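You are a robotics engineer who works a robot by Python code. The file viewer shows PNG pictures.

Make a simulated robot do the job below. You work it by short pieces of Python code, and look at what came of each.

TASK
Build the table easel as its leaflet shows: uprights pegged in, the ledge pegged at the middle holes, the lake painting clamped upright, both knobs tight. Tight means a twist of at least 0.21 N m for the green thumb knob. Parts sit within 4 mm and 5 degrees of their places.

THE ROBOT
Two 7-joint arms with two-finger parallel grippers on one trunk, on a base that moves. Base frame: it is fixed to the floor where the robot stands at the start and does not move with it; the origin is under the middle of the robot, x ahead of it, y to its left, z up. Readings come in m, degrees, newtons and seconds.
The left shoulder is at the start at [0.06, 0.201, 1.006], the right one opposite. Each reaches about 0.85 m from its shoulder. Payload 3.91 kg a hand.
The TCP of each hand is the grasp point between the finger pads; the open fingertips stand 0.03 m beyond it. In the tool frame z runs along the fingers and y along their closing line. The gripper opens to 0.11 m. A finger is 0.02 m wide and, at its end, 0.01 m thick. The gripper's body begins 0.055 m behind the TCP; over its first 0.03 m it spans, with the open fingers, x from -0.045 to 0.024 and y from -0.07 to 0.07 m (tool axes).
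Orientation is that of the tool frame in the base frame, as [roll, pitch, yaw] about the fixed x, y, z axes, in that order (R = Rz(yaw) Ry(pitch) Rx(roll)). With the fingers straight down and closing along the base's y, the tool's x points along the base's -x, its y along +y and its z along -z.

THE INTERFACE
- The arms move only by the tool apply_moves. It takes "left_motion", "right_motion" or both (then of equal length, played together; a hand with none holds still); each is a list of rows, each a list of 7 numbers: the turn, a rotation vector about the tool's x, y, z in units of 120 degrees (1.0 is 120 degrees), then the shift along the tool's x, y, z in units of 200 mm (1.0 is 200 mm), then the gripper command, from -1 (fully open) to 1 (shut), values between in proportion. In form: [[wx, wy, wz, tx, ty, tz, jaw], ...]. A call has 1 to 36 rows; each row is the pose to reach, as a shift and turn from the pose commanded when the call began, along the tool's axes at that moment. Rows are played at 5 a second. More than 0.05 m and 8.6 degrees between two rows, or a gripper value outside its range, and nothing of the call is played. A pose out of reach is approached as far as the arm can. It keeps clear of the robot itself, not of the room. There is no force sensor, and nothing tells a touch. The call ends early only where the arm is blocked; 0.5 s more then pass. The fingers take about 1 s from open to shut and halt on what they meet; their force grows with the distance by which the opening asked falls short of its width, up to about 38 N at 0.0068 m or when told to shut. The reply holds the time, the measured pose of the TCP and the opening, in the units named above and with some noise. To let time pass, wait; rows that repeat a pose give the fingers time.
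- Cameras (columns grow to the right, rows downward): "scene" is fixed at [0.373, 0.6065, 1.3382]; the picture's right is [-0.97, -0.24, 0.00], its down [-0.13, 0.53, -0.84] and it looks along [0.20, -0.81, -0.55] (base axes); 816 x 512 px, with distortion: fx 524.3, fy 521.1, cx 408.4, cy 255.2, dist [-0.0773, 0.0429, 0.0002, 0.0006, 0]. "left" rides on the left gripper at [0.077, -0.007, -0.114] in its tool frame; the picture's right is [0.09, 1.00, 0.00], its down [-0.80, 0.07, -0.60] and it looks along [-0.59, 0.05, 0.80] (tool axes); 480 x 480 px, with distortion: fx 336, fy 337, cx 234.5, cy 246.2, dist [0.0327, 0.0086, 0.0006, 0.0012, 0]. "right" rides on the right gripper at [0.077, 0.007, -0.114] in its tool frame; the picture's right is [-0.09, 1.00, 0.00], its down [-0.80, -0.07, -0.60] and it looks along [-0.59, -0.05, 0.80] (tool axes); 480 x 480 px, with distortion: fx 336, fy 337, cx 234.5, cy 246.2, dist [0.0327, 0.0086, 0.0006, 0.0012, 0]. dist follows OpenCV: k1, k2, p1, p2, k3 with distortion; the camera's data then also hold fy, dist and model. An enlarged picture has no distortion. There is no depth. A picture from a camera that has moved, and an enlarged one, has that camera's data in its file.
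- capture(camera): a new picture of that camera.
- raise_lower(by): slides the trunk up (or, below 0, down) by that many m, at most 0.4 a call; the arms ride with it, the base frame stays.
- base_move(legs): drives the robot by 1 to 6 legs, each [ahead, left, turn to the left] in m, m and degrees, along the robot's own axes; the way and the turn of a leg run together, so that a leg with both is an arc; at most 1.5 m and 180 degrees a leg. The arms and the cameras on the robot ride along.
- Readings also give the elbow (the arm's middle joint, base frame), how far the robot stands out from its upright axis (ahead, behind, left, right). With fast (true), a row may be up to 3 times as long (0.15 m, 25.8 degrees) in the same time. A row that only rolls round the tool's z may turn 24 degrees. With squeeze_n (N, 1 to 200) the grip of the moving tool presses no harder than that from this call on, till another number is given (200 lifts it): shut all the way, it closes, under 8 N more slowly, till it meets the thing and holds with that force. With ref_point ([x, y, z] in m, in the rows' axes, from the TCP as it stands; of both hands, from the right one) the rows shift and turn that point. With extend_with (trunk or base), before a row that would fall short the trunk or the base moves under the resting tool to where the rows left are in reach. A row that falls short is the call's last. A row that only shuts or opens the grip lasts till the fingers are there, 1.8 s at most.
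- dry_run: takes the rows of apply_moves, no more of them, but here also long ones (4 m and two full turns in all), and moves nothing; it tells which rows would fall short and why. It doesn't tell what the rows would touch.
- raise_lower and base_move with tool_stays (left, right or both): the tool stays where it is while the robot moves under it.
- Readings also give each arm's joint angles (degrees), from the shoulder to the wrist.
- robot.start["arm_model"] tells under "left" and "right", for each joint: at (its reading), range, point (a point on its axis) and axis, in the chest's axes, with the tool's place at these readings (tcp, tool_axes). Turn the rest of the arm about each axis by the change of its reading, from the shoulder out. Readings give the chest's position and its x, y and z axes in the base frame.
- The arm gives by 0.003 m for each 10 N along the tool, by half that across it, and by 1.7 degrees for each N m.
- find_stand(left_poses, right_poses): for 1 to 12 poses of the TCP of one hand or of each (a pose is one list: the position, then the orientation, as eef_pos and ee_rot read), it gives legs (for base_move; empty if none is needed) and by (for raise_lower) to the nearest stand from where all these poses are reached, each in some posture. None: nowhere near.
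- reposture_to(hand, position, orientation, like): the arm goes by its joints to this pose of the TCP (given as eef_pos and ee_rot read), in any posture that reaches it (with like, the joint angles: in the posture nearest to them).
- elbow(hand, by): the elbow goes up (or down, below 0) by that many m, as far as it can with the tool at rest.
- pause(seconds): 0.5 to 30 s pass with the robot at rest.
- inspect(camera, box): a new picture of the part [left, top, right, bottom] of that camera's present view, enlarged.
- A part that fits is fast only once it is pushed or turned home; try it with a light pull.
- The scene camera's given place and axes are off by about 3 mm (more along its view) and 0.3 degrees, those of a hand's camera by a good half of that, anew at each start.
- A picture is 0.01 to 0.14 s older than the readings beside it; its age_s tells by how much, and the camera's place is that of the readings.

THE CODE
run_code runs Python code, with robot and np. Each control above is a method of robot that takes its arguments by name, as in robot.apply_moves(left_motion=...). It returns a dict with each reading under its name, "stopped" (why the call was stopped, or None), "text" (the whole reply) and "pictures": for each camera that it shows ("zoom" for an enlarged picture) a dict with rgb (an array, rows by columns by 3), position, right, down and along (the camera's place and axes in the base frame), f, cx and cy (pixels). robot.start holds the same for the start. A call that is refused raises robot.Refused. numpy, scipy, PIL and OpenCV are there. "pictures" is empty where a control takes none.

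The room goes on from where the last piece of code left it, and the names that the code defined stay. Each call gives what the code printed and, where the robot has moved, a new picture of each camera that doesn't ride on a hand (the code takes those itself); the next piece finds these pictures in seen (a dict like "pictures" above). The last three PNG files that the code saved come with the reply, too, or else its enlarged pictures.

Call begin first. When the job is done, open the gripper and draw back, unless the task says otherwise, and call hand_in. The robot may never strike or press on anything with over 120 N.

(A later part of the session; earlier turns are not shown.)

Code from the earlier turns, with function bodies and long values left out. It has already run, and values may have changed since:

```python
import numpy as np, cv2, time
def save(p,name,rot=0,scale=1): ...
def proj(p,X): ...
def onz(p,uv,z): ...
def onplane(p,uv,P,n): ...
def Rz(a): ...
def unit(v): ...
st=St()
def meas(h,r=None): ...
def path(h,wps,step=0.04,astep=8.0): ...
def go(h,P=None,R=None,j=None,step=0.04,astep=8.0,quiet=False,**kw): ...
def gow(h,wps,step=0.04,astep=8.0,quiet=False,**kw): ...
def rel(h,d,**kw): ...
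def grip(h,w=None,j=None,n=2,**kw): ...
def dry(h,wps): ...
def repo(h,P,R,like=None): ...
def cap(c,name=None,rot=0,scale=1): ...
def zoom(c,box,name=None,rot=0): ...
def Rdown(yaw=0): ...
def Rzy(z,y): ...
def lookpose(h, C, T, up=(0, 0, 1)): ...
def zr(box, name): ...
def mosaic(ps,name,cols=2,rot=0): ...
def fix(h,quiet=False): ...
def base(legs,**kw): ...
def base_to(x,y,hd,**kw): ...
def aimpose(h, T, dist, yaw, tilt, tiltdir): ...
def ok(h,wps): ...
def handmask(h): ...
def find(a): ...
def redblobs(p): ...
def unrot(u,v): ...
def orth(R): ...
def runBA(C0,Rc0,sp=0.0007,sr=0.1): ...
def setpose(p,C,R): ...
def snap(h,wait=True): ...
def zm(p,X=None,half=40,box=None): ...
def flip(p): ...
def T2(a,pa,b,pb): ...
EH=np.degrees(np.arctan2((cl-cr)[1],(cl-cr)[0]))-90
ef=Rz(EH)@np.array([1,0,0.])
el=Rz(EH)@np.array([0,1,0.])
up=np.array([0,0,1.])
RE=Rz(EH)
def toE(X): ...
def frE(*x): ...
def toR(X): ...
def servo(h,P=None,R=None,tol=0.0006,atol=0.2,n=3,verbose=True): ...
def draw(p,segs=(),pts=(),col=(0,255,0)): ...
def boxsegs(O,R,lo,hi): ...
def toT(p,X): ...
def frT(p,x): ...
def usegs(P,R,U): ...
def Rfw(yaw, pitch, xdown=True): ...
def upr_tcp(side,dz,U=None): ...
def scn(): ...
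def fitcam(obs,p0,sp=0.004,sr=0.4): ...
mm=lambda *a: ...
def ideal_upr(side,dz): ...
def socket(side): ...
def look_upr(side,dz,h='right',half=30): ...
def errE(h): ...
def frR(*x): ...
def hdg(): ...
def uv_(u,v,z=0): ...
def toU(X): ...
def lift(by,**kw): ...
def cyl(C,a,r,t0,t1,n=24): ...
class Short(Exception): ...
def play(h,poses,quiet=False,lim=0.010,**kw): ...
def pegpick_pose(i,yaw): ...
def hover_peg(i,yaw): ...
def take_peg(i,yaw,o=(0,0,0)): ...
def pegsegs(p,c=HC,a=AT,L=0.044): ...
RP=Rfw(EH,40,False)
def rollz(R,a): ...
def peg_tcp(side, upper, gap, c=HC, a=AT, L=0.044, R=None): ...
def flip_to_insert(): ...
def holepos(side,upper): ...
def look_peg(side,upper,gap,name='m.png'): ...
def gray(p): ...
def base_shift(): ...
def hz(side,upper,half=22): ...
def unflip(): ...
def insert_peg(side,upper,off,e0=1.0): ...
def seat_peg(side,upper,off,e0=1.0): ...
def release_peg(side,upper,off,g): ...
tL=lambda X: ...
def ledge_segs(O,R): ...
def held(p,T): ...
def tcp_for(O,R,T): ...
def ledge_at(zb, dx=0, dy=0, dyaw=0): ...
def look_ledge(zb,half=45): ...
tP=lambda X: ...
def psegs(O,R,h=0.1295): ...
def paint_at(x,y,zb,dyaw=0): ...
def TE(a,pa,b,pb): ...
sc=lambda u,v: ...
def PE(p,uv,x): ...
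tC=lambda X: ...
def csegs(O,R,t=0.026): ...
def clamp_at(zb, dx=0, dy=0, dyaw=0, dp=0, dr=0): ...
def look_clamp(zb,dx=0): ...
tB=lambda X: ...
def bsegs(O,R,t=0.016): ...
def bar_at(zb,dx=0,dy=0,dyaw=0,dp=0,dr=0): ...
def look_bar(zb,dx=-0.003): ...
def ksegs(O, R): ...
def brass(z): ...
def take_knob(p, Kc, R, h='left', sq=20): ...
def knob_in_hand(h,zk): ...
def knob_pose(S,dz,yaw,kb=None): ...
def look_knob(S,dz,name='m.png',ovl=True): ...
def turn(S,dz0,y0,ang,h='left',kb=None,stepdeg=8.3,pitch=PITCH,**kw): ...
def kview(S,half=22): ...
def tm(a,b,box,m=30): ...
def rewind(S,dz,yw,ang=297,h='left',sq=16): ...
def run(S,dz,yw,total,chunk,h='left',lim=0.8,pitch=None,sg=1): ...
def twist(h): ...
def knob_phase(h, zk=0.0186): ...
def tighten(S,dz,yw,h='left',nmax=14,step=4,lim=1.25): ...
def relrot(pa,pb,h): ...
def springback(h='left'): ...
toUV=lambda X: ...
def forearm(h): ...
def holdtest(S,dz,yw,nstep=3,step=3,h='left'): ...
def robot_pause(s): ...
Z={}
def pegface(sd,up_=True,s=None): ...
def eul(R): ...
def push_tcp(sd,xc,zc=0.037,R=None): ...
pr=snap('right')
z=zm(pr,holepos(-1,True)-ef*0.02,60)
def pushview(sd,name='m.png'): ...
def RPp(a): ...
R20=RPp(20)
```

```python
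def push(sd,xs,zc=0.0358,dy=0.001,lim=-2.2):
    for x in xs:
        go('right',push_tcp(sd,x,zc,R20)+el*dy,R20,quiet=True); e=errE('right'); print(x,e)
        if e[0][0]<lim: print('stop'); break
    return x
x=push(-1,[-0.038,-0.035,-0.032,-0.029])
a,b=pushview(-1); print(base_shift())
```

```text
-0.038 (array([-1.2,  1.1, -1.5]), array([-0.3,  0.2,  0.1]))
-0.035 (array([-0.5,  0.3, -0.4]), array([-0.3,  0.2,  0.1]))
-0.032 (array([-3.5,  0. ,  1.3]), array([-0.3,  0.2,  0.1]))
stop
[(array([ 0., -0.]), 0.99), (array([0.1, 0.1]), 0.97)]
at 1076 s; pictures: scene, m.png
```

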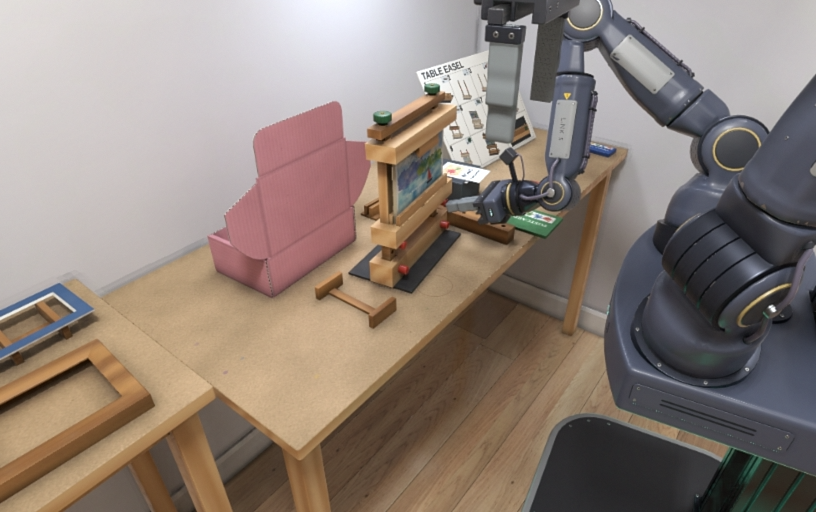

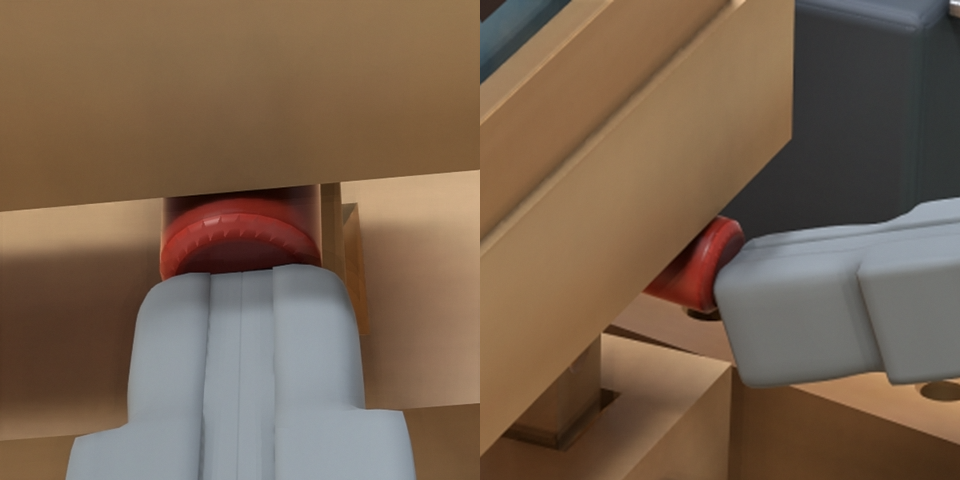

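```python
go('right',push_tcp(-1,-0.045,0.0358,R20)+el*0.001,R20,quiet=True); print(errE('right'))
def tops():
    s=scn(); out=[]
    for sd in (1,-1):
        z=zm(s,frE(0,sd*0.094,0.277),20)
        hsv=cv2.cvtColor(z['rgb'].astype(np.uint8),cv2.COLOR_RGB2HSV).astype(float)
        g=((hsv[...,0]>45)&(hsv[...,0]<90)&(hsv[...,1]>70)&(hsv[...,2]>30)).astype(np.uint8); g=cv2.morphologyEx(g,cv2.MORPH_OPEN,np.ones((3,3))); g=cv2.morphologyEx(g,cv2.MORPH_CLOSE,np.ones((9,9)))
        n,l,s_,c=cv2.connectedComponentsWithStats(g); i=1+np.argmax(s_[1:,4]); pts=np.argwhere(l==i)
        u=(pts[:,1].min()+pts[:,1].max())/2; v=pts[:,0].min()+28
        out.append(np.round(toE(onplane(z,(u,v),frE(0,sd*0.0945,0),el))*1000,1))
    return out
print(tops(),base_shift(),pegface(1)[0],pegface(-1)[0])
a,b=pushview(-1)
```

```text
(array([ 0.4, -1.5,  0.4]), array([-0.3,  0.1,  0. ]))
[array([ -2.4,  94.5, 274.1]), array([ -2.9, -94.5, 276.2])] [(array([ 0., -0.]), 0.99), (array([0.1, 0.1]), 0.97)] (518, 363, 6457) (492, 342, 3054)
at 1077 s; pictures: scene, m.png
```

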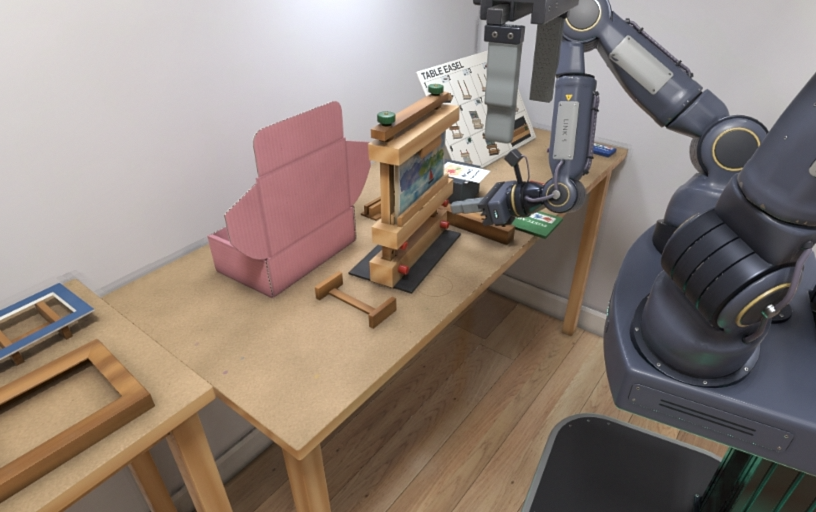

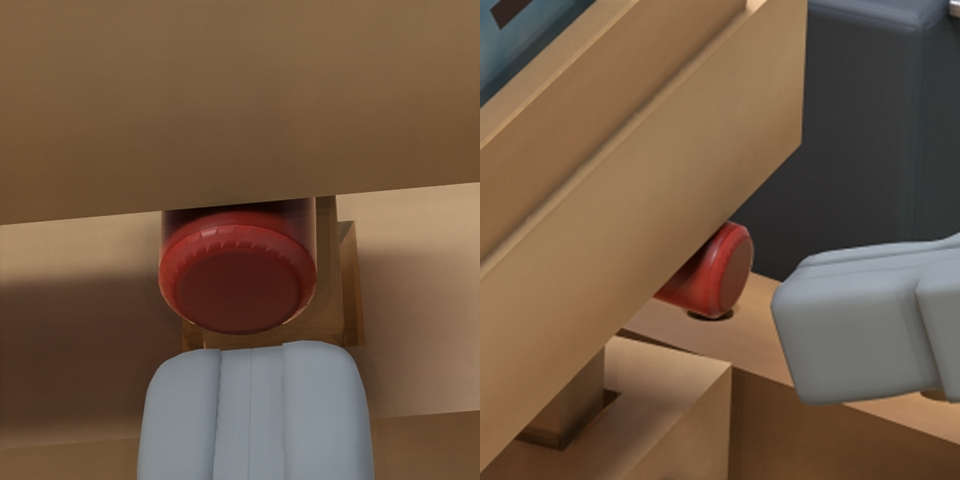

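```python
def push2(sd,path,dy=0.001,lim=-3.0):
    for x,zc in path:
        go('right',push_tcp(sd,x,zc,R20)+el*dy,R20,quiet=True); e=errE('right'); print(x,zc,e[0],np.round(toE(meas('right')[0]+R20@np.array([0.01,0,0.03]))*1000,1),tops()[1])
        if e[0][0]<lim: print('stop'); break
    return x
x=push2(-1,[(-0.042,0.032),(-0.037,0.0325),(-0.0355,0.034),(-0.0345,0.036),(-0.033,0.0375),(-0.031,0.0385)])
a,b=pushview(-1); print(base_shift())
```

```text
-0.042 0.032 [ 0.  -0.2 -0.2] [-42.  -93.4  31.8] [ -2.8 -94.5 276. ]
-0.037 0.0325 [ 1.1 -1.5 -0.9] [-35.9 -94.7  31.6] [ -0.  -94.5 276. ]
-0.0355 0.034 [ 0.4 -0.7 -0.8] [-35.1 -93.9  33.2] [  1.6 -94.5 275.9]
-0.0345 0.036 [-1.3 -0.9 -2.2] [-35.8 -94.1  33.8] [  2.1 -94.5 275.8]
-0.033 0.0375 [-0.8 -1.6 -1.3] [-33.8 -94.8  36.2] [  5.  -94.5 275.8]
-0.031 0.0385 [-2.6 -0.8 -0.9] [-33.6 -94.   37.6] [  5.3 -94.5 275.7]
[(array([ 0., -0.]), 0.99), (array([0.1, 0.1]), 0.97)]
at 1081 s; pictures: scene, m.png
```

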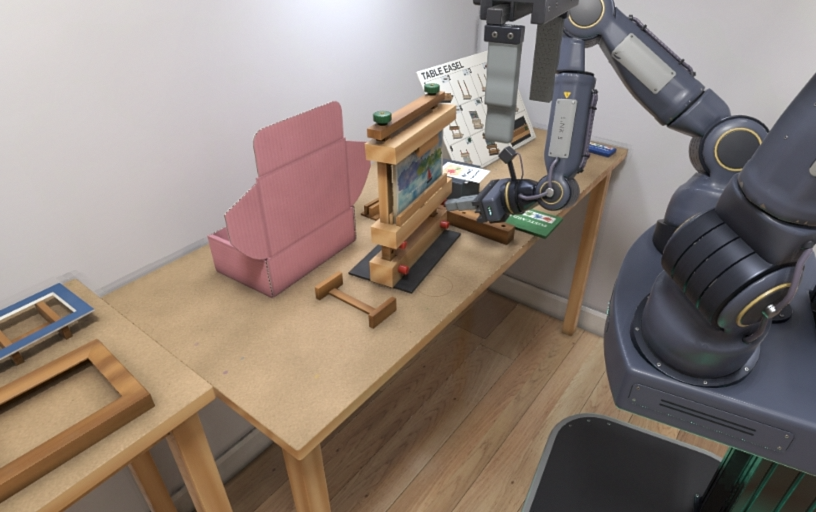

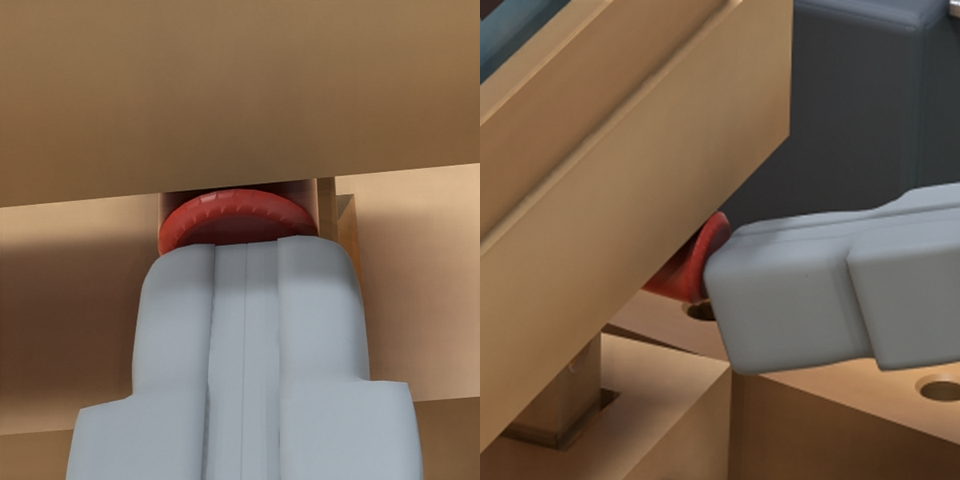

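```python
go('right',push_tcp(-1,-0.045,0.037,R20)+el*0.001,R20,quiet=True)
go('right',push_tcp(-1,-0.075,0.037,R20),R20,quiet=True)
print(tops(),base_shift(),pegface(1)[0],pegface(-1)[0])
s=scn()
for nm,uv in (('pink',(272,297)),('pink',(355,243)),('pink',(216,272)),('H',(316,298)),('H',(341,285)),('H',(372,328)),('H',(396,308)),('gift',(463,207)),('gift',(478,197))):
    print(nm,np.round(toE(onz(s,uv,0.74)),3))
def Rdir(yaw,pit):
    return Rz(yaw)@RPp(pit)
def tip_tcp(C,R): return frE(*C)-R@np.array([0.010,0,0.030])
for yw_ in (-90,-75,-60):
  for pit in (20,30,40):
    R_=Rdir(yw_,pit); T=tip_tcp((0.005,0.116,0.035),R_)
    print(yw_,pit,robot.find_stand(left_poses=[list(T)+eul(R_),list(T-R_[:,2]*0.06)+eul(R_)])['text'].replace('\n',' '))
z=zm(s,frE(0,0.11,0.03),30); 
def box(x0,x1,y0,y1,z0,z1):
    c=[frE(x,y,z) for x in (x0,x1) for y in (y0,y1) for z in (z0,z1)]
    return [(c[i],c[j]) for i in range(8) for j in range(i) if bin(i^j).count('1')==1]
save(draw(z,box(-0.035,0.018,0.1249,0.125,0.0435,0.0735)+box(-0.00875,0.00875,0.082,0.106,0,0.0435),col=(255,255,0)),'m.png')
```

```text
[array([ -2.9,  94.5, 274.2]), array([ -3.1, -94.5, 276. ])] [(array([ 0., -0.]), 0.99), (array([0.1, 0.1]), 0.97)] (519, 364, 6242) (480, 334, 2118)
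pink [ 0.167  0.244 -0.053]
pink [ 0.131  0.01  -0.053]
pink [ 0.321  0.232 -0.053]
H [ 0.092  0.208 -0.053]
H [ 0.073  0.152 -0.053]
H [-0.043  0.233 -0.053]
H [-0.054  0.165 -0.053]
gift [-0.013 -0.251 -0.053]
gift [-0.026 -0.318 -0.053]
-90 20 legs: [[0.075, 0.0, 0.0]] by: 0.0
-90 30 legs: [[0.075, 0.0, 0.0]] by: 0.0
-90 40 legs: [[0.075, 0.0, 0.0]] by: 0.0
-75 20 legs: [] by: 0.0
-75 30 legs: [] by: 0.0
-75 40 legs: [] by: 0.0
-60 20 legs: [] by: 0.0
-60 30 legs: [] by: 0.0
-60 40 legs: [] by: 0.0
at 1082 s; pictures: scene, m.png
```

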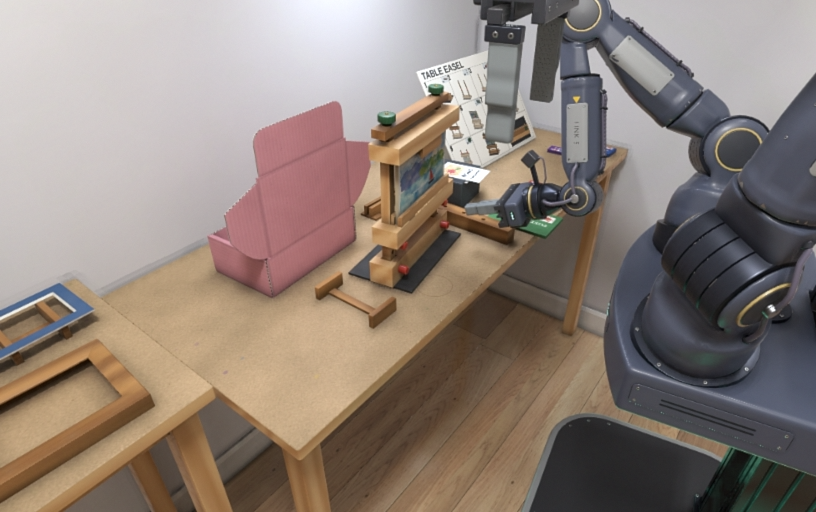

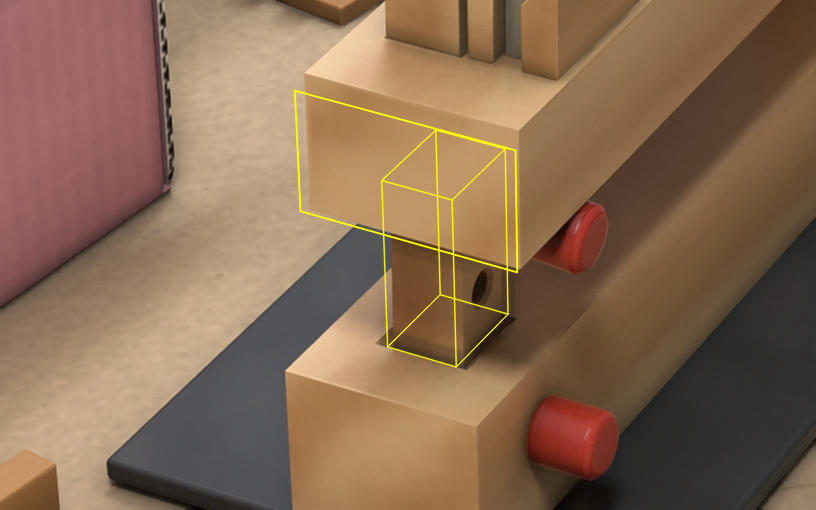

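```python
RL=Rdir(-75,25)
P=st.cmd['left'][0]; print(toE(P))
TL=tip_tcp((0.003,0.116,0.034),RL); dL=unit(RL[:,2]*[1,1,0])
wps=[(P,Rdown(EH+105)),(frE(-0.15,0.30,0.28),Rdir(-75,55)),(TL-dL*0.10+up*0.08,RL),(TL-dL*0.05,RL),(TL,RL)]
print(ok('left',wps))
go('left',P,Rdown(EH+105),j=1,quiet=True); print(st.last['left_joint angles'])
go('left',*wps[1],quiet=True); print(st.last['left_joint angles'],toE(np.array(st.last['left_elbow'])))
```

```text
[-0.3007  0.3788  0.4269]
(True, 'every row is in reach')
[75.0, -23.4, 41.0, 81.1, -1.3, 105.1, 70.3]
[70.2, 11.9, 62.5, 92.5, 4.6, 75.1, 93.9] [-0.4903  0.4001  0.5017]
at 1088 s; pictures: scene
```

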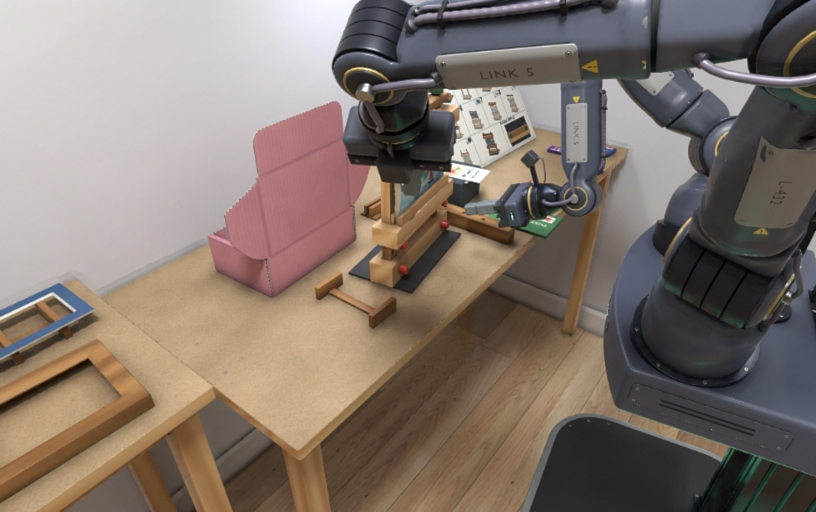

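```python
go('left',*wps[2],quiet=True); print(st.last['left_joint angles'],toE(np.array(st.last['left_elbow'])))
go('left',*wps[3],quiet=True); print(st.last['left_joint angles'],errE('left'),st.last['left_grip_width'])
pl=snap('left'); z=zm(pl,frE(-0.005,0.11,0.035),90)
mosaic([pl,draw(z,box(-0.0355,0.016,0.1249,0.125,0.044,0.078),col=(255,255,0))],'m.png')
```

```text
[57.5, 56.5, 56.8, 84.8, 1.9, 54.1, 83.0] [-0.3608  0.5087  0.3106]
[51.9, 66.5, 51.3, 84.3, 0.0, 44.8, 78.6] (array([ 1. ,  0.2, -0.1]), array([-0. ,  0. , -0.3])) 0.0
at 1092 s; pictures: scene, m.png
```

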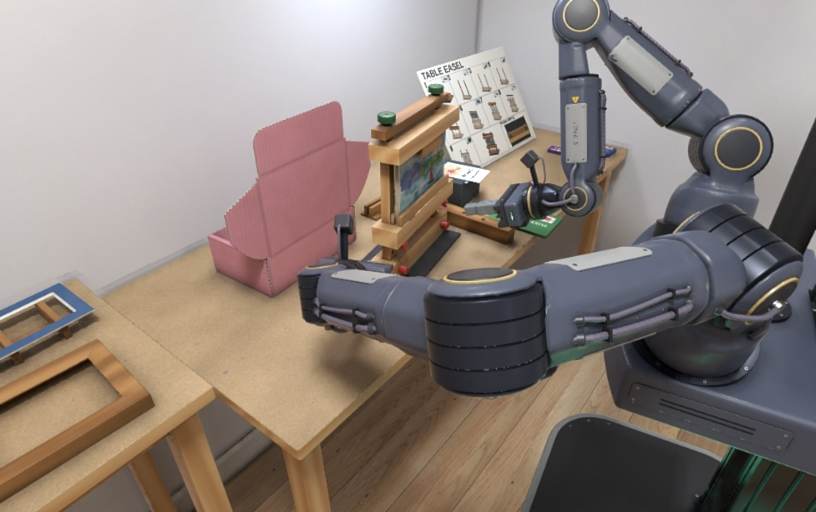

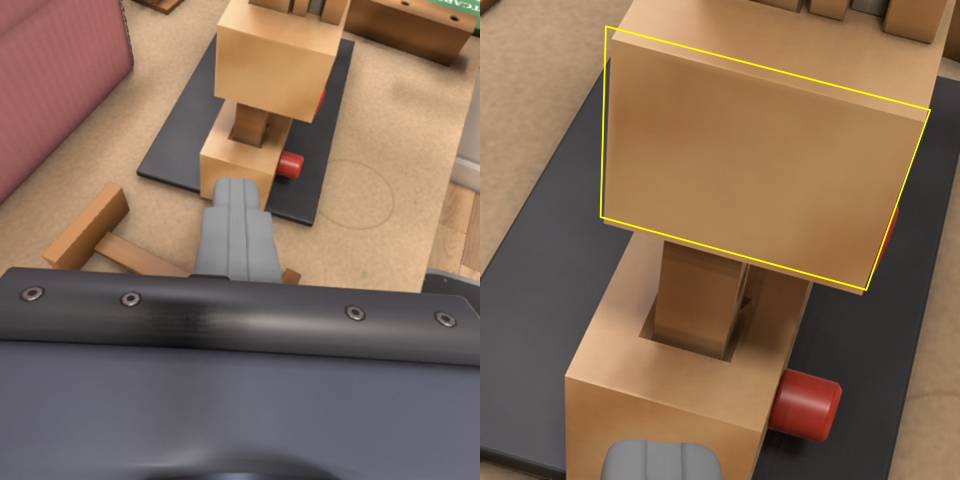

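```python
go('right',push_tcp(1,-0.075,0.036,R20),R20,quiet=True); print(st.last['right_joint angles'],errE('right'))
go('right',push_tcp(1,-0.050,0.036,R20)+el*0.001,R20,quiet=True); print(st.last['right_joint angles'],errE('right'))
go('left',TL-dL*0.02,RL,quiet=True); print(errE('left'))
go('left',TL,RL,quiet=True); print(errE('left'))
def both(sd,name='m.png',hl='left',hp='right'):
    pp=snap(hp); pl=snap(hl)
    a=zm(pp,frE(-0.03,sd*0.108,0.04),80); b=zm(pl,frE(-0.01,sd*0.12,0.045),90); c=zm(scn(),frE(-0.02,sd*0.105,0.04),24)
    mosaic([a,b,c['rgb'][:480,168:648],pp],name); return a,b,c
r0=both(1)
```

```text
[-29.0, 72.1, 18.1, 111.5, -135.9, 85.0, -32.3] (array([ 2. , -0.6,  0.1]), array([-0.1, -0. ,  0. ]))
[-27.7, 71.7, 16.6, 108.2, -137.3, 81.1, -34.1] (array([ 2.8, -2.1, -0.8]), array([-0.1, -0. ,  0. ]))
(array([2.3, 2.1, 0. ]), array([-0. ,  0. , -0.2]))
(array([1. , 1.6, 0.3]), array([-0. ,  0.1, -0.2]))
at 1097 s; pictures: scene, m.png
```

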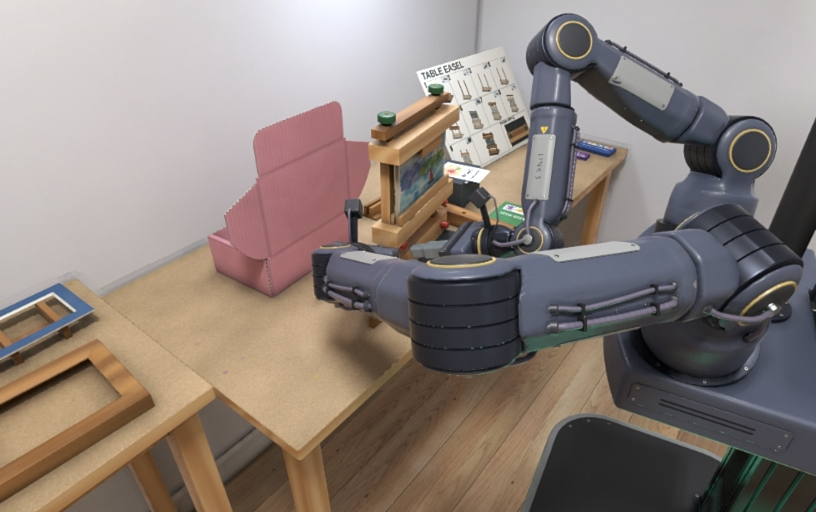

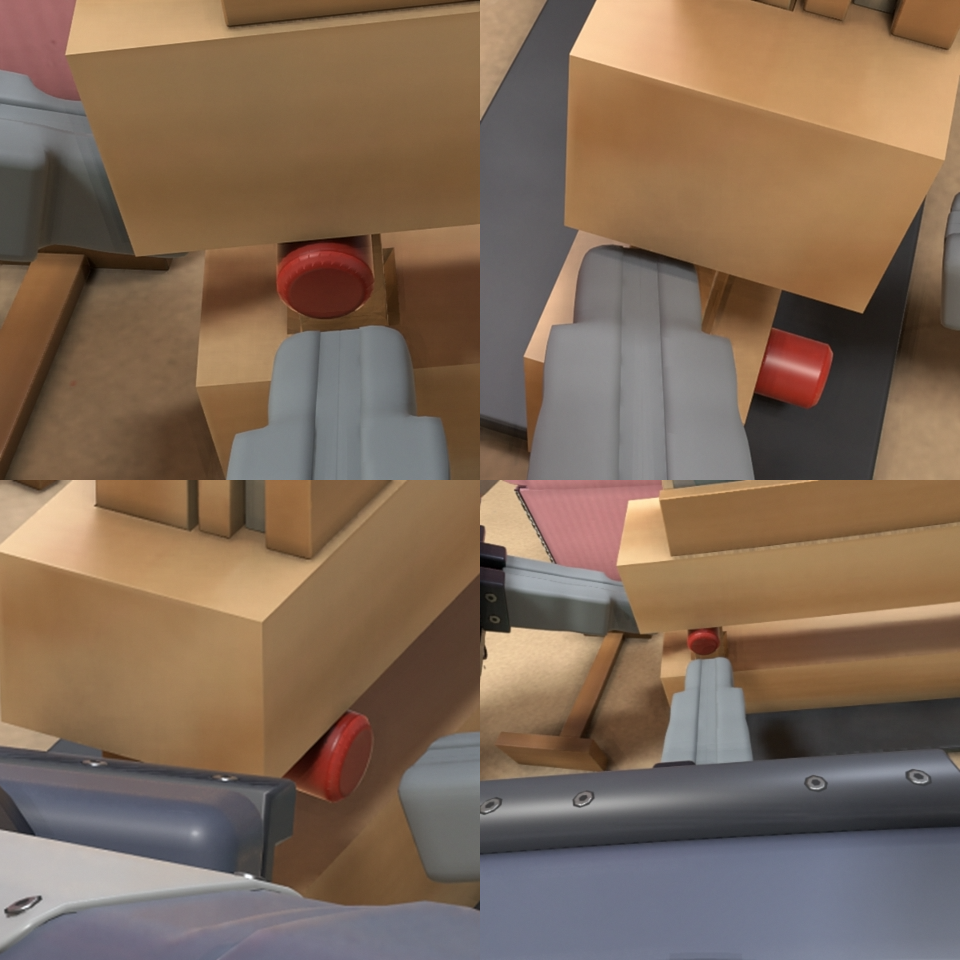

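```python
def mk_track(X,half=16,r=45):
    z0=zm(scn(),X,half); u,v=np.round(proj(z0,X)[0]).astype(int); t=gray(z0)[v-r:v+r,u-r:u+r].copy(); uv0=proj(z0,X)[0]
    def f():
        z=zm(scn(),X,half); res=cv2.matchTemplate(gray(z),t,cv2.TM_CCOEFF_NORMED); _,mx,_,l=cv2.minMaxLoc(res)
        d=np.array([l[0]-(u-r),l[1]-(v-r)]); Y=onplane(z0,uv0+d,X,el); return np.round((Y-X)@RE*1000,1)[[0,2]],round(mx,2)
    return f
trL=mk_track(frE(-0.0355,0.125,0.078)); trR=mk_track(frE(-0.0355,-0.125,0.078),r=35)
print(trL(),trR())
TL2=TL+dL*0.002
for dz_ in (0,0.002,0.004,0.006,0.008):
    go('left',TL2+up*dz_,RL,quiet=True); e=errE('left'); a_=trL(); print(dz_,e[0],a_,trR())
    if e[0][2]<-2.2 or a_[0][1]>3.5: break
r1=both(1)
```

```text
(array([0., 0.]), 1.0) (array([0., 0.]), 1.0)
0 [1.6 1.4 0.1] (array([0., 0.]), 1.0) (array([0., 0.]), 1.0)
0.002 [ 0.9  2.1 -0.6] (array([0., 0.]), 1.0) (array([0., 0.]), 1.0)
0.004 [-1.   1.6 -0.3] (array([-0. ,  0.1]), 1.0) (array([0., 0.]), 1.0)
0.006 [ 1.6  0.4 -2. ] (array([-0.3,  0.7]), 1.0) (array([-0.6, -0. ]), 0.99)
0.008 [ 1.  -0.  -2.6] (array([-0.4,  1.4]), 1.0) (array([-1.2, -0. ]), 0.98)
at 1100 s; pictures: scene, m.png
```

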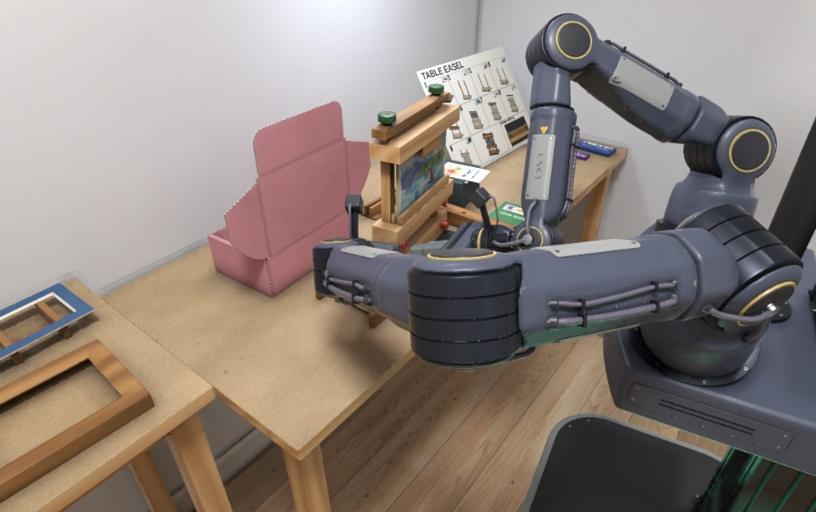

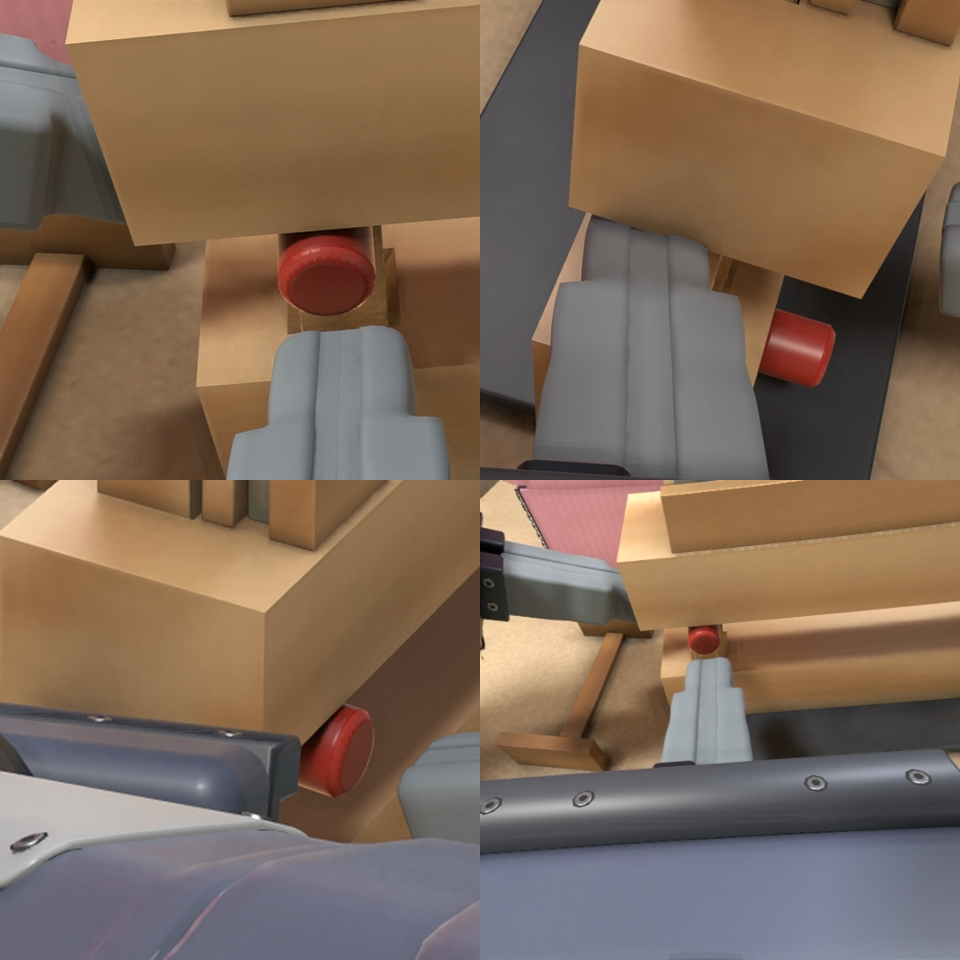

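```python
go('left',TL2+up*0.002,RL,quiet=True); print(errE('left')[0],trL(),trR())
s=scn(); save(zm(s,frE(-0.01,0.11,0.22),45),'m.png')
trB=mk_track(frE(-0.0005,0.094,0.268),half=22,r=70); trP=mk_track(frE(-0.036,0.094,0.035),half=16,r=40)
trC=mk_track(frE(-0.038,0.125,0.225),half=16,r=70)
for dz_ in (0.004,0.006,0.008):
    go('left',TL2+up*dz_,RL,quiet=True); e=errE('left'); print(dz_,e,'ledge',trL()[0],trR()[0],'knob',trB(),'peg',trP(),'clamp',trC())
robot_pause(1.0); print(errE('left'),'ledge',trL()[0],trR()[0],'knob',trB(),'peg',trP(),'clamp',trC())
```

```text
[-0.3 -0.4 -0.2] (array([0.4, 0.2]), 1.0) (array([-0.1,  0. ]), 1.0)
0.004 (array([ 1.8,  0.4, -0.1]), array([ 0.1,  0.1, -0.2])) ledge [0.3 0.2] [-0.3  0.1] knob (array([0., 0.]), 1.0) peg (array([-0.,  0.]), 1.0) clamp (array([-0. ,  0.1]), 1.0)
0.006 (array([ 1. ,  0.9, -1.8]), array([-0. ,  0. , -0.1])) ledge [-0.3  0.3] [-1.2 -0. ] knob (array([-0.2,  0. ]), 1.0) peg (array([-0. ,  0.3]), 0.99) clamp (array([-0.2,  0.5]), 1.0)
0.008 (array([ 2.3,  0.1, -2.1]), array([ 0.2,  0.1, -0.1])) ledge [-0.5  1.9] [-1.3 -0. ] knob (array([-0.7,  0.7]), 1.0) peg (array([-0.1,  1.5]), 0.94) clamp (array([-0.9,  2.5]), 0.99)
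(array([ 2.2, -0. , -1.7]), array([ 0.2,  0.1, -0.1])) ledge [-0.7  2.3] [-1.3 -0. ] knob (array([-1.,  1.]), 1.0) peg (array([-0.3,  1.9]), 0.92) clamp (array([-1.2,  3. ]), 0.99)
at 1104 s; pictures: scene, m.png
```

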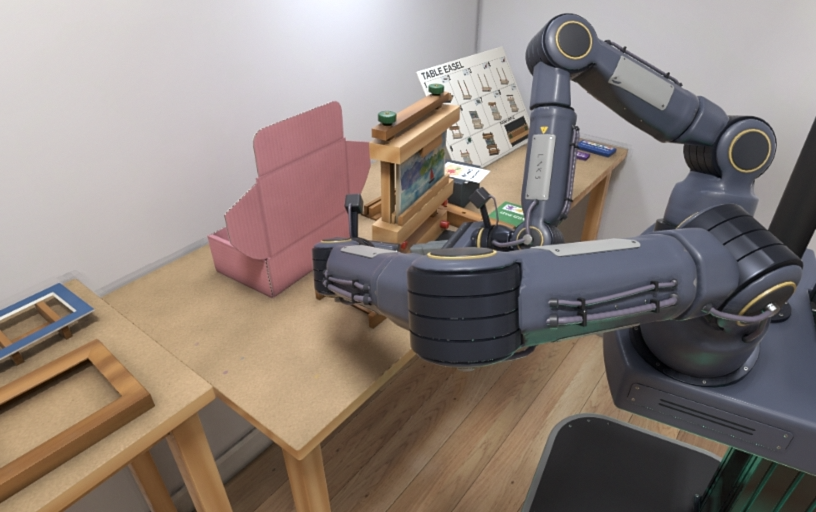

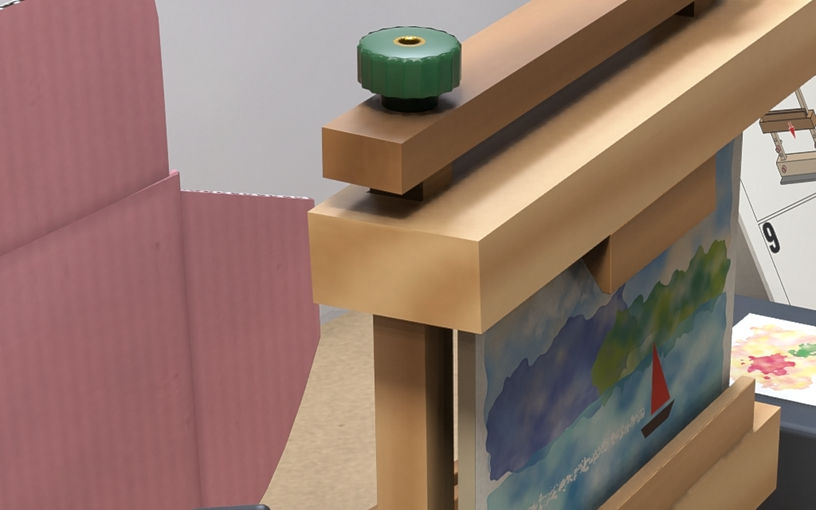

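```python
for dz_ in (0.0095,0.011):
    go('left',TL2+up*dz_,RL,quiet=True); robot_pause(0.6); e=errE('left'); a_=trL(); print(dz_,e,'ledge',a_[0],trR()[0],'knob',trB(),'peg',trP(),'clamp',trC())
    if e[0][2]<-2.8 or a_[0][1]>4.5: break
r1=both(1)
```

```text
0.0095 (array([ 1.7,  0.2, -1. ]), array([ 0.2,  0.1, -0.3])) ledge [-0.7  4.6] [-1.5 -0.1] knob (array([-1.2,  2.9]), 0.99) peg (array([-0.1,  3.2]), 0.84) clamp (array([-1.3,  5.5]), 0.99)
at 1106 s; pictures: scene, m.png
```

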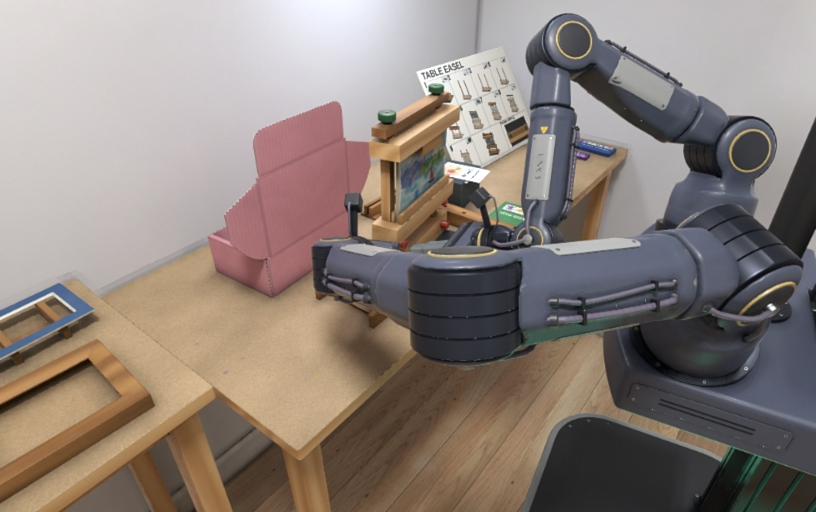

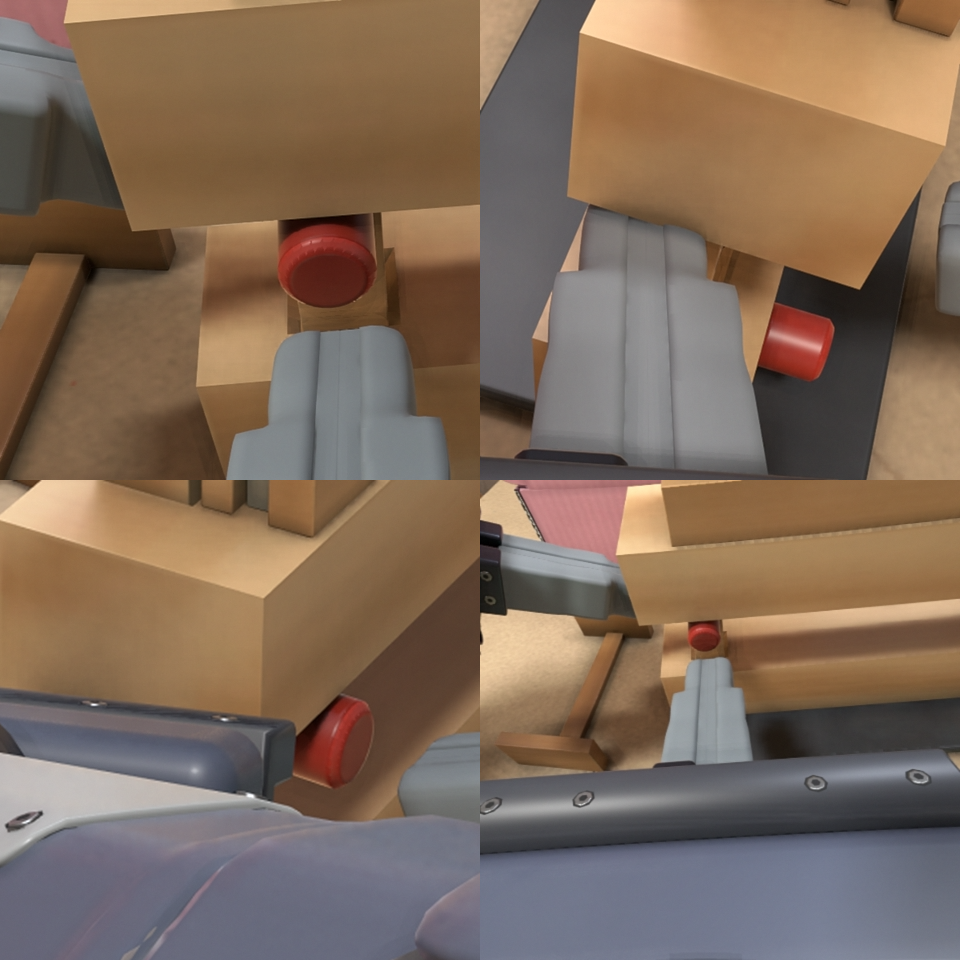

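```python
def tipE(h,R): return np.round(toE(meas(h)[0]+meas(h)[1]@np.array([0.01,0,0.03]))*1000,1)
def push3(sd,path,h='right',dy=0.002,lim=-3.0,R=None,tr=None):
    R=R20 if R is None else R
    for x,zc in path:
        go(h,push_tcp(sd,x,zc,R)+el*dy,R,quiet=True); e=errE(h); print(x,zc,e[0],tipE(h,R),'knob',(tr or trB)()[0])
        if e[0][0]<lim: print('stop'); break
    return x
x=push3(1,[(-0.044,0.038),(-0.040,0.0385),(-0.037,0.039),(-0.034,0.0395),(-0.031,0.040)],lim=-1.8)
r1=both(1)
```

```text
-0.044 0.038 [ 2.  -2.3 -0.2] [-42.   93.9  37.8] knob [-0.7  2.9]
-0.04 0.0385 [ 2.8 -2.3 -0.6] [-37.2  93.9  37.9] knob [-0.7  2.9]
-0.037 0.039 [ 2.4 -1.6 -0.7] [-34.6  94.6  38.3] knob [-0.7  2.7]
-0.034 0.0395 [ 0.3 -0.6 -0.4] [-33.7  95.6  39.1] knob [-0.7  2.7]
-0.031 0.04 [ 0.8 -0.5 -0. ] [-30.2  95.7  40. ] knob [-0.7  2.7]
at 1110 s; pictures: scene, m.png
```

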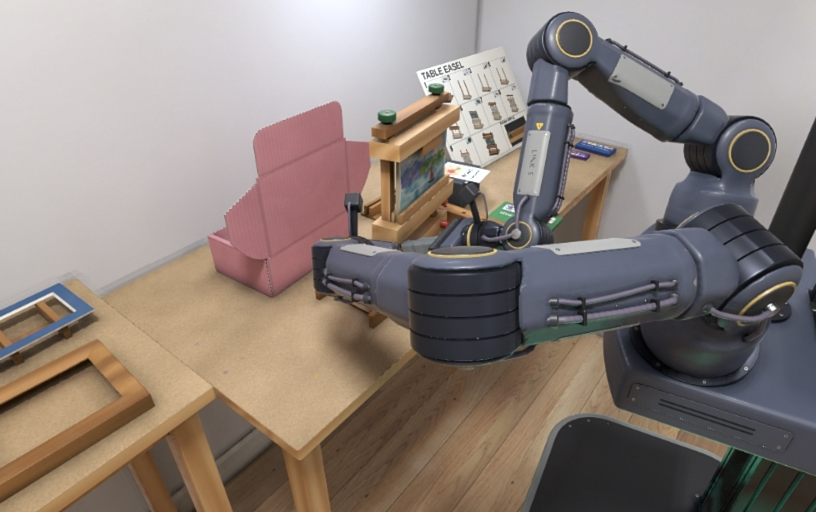

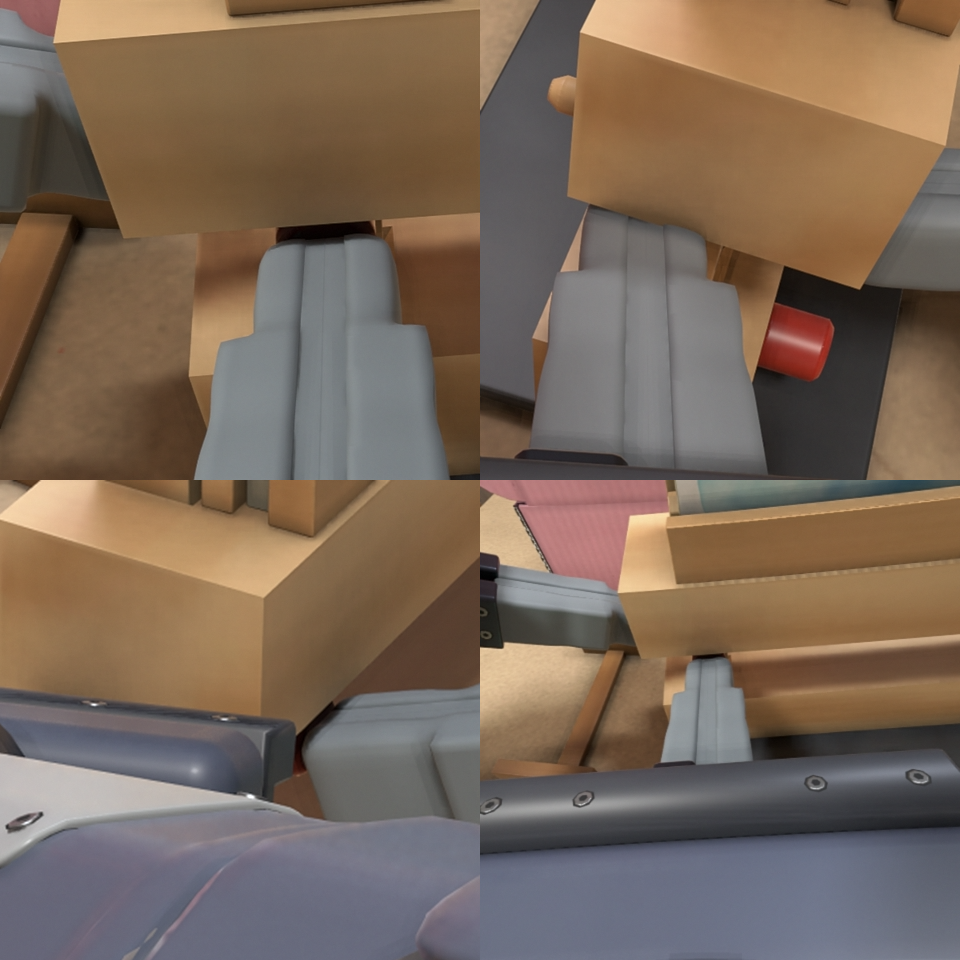

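```python
def tipview():
    return zm(snap('left'),frE(0.028,0.094,0.04),40)['rgb']
ims=[]
for x in (-0.028,-0.026,-0.0245,-0.023,-0.0215):
    go('right',push_tcp(1,x,0.0395,R20)+el*0.002,R20,quiet=True); e=errE('right'); k=trB()[0]; print(x,e[0],tipE('right',R20),'knob',k,'ledge',trL()[0]); ims.append(tipview())
    if e[0][0]<-1.5 or k[0]>1.5: break
mosaic(ims[-4:],'m.png')
```

```text
-0.028 [ 2.3 -1.4  0.2] [-25.7  94.8  39.7] knob [-0.7  2.4] ledge [-0.5  4.6]
-0.026 [ 1.2 -0.8 -1.2] [-24.8  95.4  38.3] knob [-1.2  2.7] ledge [-0.7  5. ]
-0.0245 [ 0.3 -1.1 -0.9] [-24.2  95.1  38.6] knob [0.9 2.8] ledge [0.1 5.4]
-0.023 [-1.4  0.3 -0.8] [-24.4  96.5  38.7] knob [2.9 2.9] ledge [0.8 5.8]
at 1114 s; pictures: scene, m.png
```

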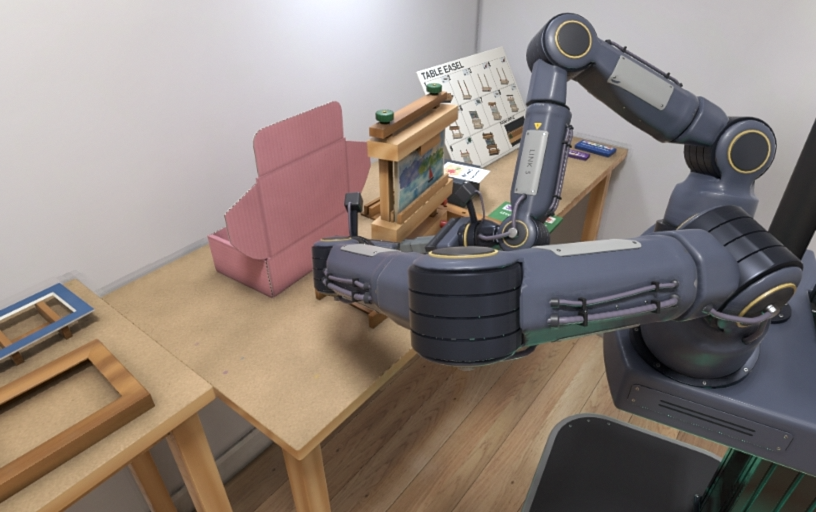

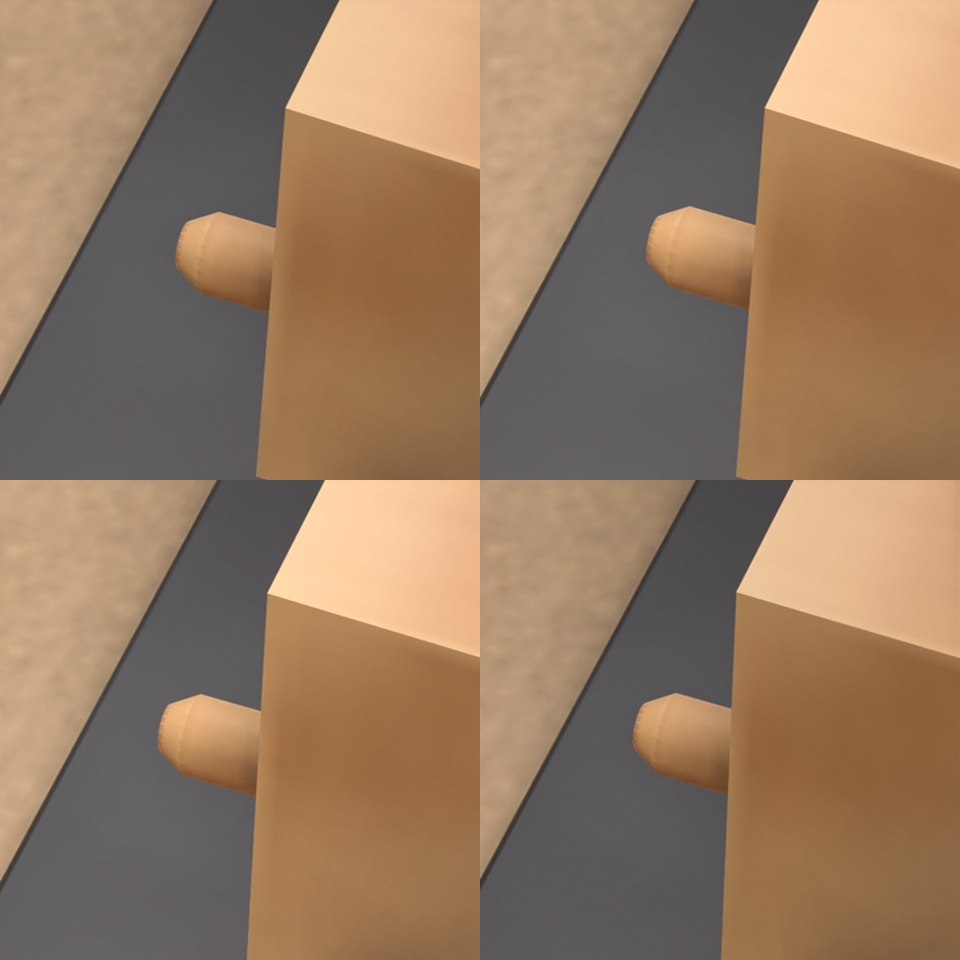

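```python
go('right',push_tcp(1,-0.027,0.037,R20)+el*0.002,R20,quiet=True); print(errE('right')[0],tipE('right',R20),trB()[0],trL()[0]); ims=[tipview()]
for dz_ in (0.007,0.005,0.002):
    go('left',TL2+up*dz_,RL,quiet=True); print(dz_,errE('left')[0],'ledge',trL()[0],trR()[0],'knob',trB()[0])
ims.append(tipview())
go('right',push_tcp(1,-0.05,0.036,R20)+el*0.002,R20,quiet=True)
go('right',push_tcp(1,-0.085,0.036,R20),R20,quiet=True)
ims.append(tipview()); print('ledge',trL()[0],trR()[0],'knob',trB()[0])
go('left',TL-dL*0.05,RL,quiet=True)
ims.append(zm(snap('right'),frE(-0.02,0.094,0.036),60)['rgb'])
mosaic(ims,'m.png')
```

```text
[ 2.8 -0.7 -0.5] [-24.2  95.5  36.6] [1.1 2.6] [0.3 5.1]
0.007 [ 2.5  0.9 -0.4] ledge [-0.4  3.3] [-1.6 -0.1] knob [-0.3  0.8]
0.005 [2.3 1.  0.1] ledge [-0.3  1. ] [-1.2 -0. ] knob [0. 0.]
0.002 [ 2.6  0.3 -1.1] ledge [-0.3  1.3] [-0.6 -0. ] knob [0. 0.]
ledge [-0.3  1.3] [-0.6 -0. ] knob [0. 0.]
at 1121 s; pictures: scene, m.png
```

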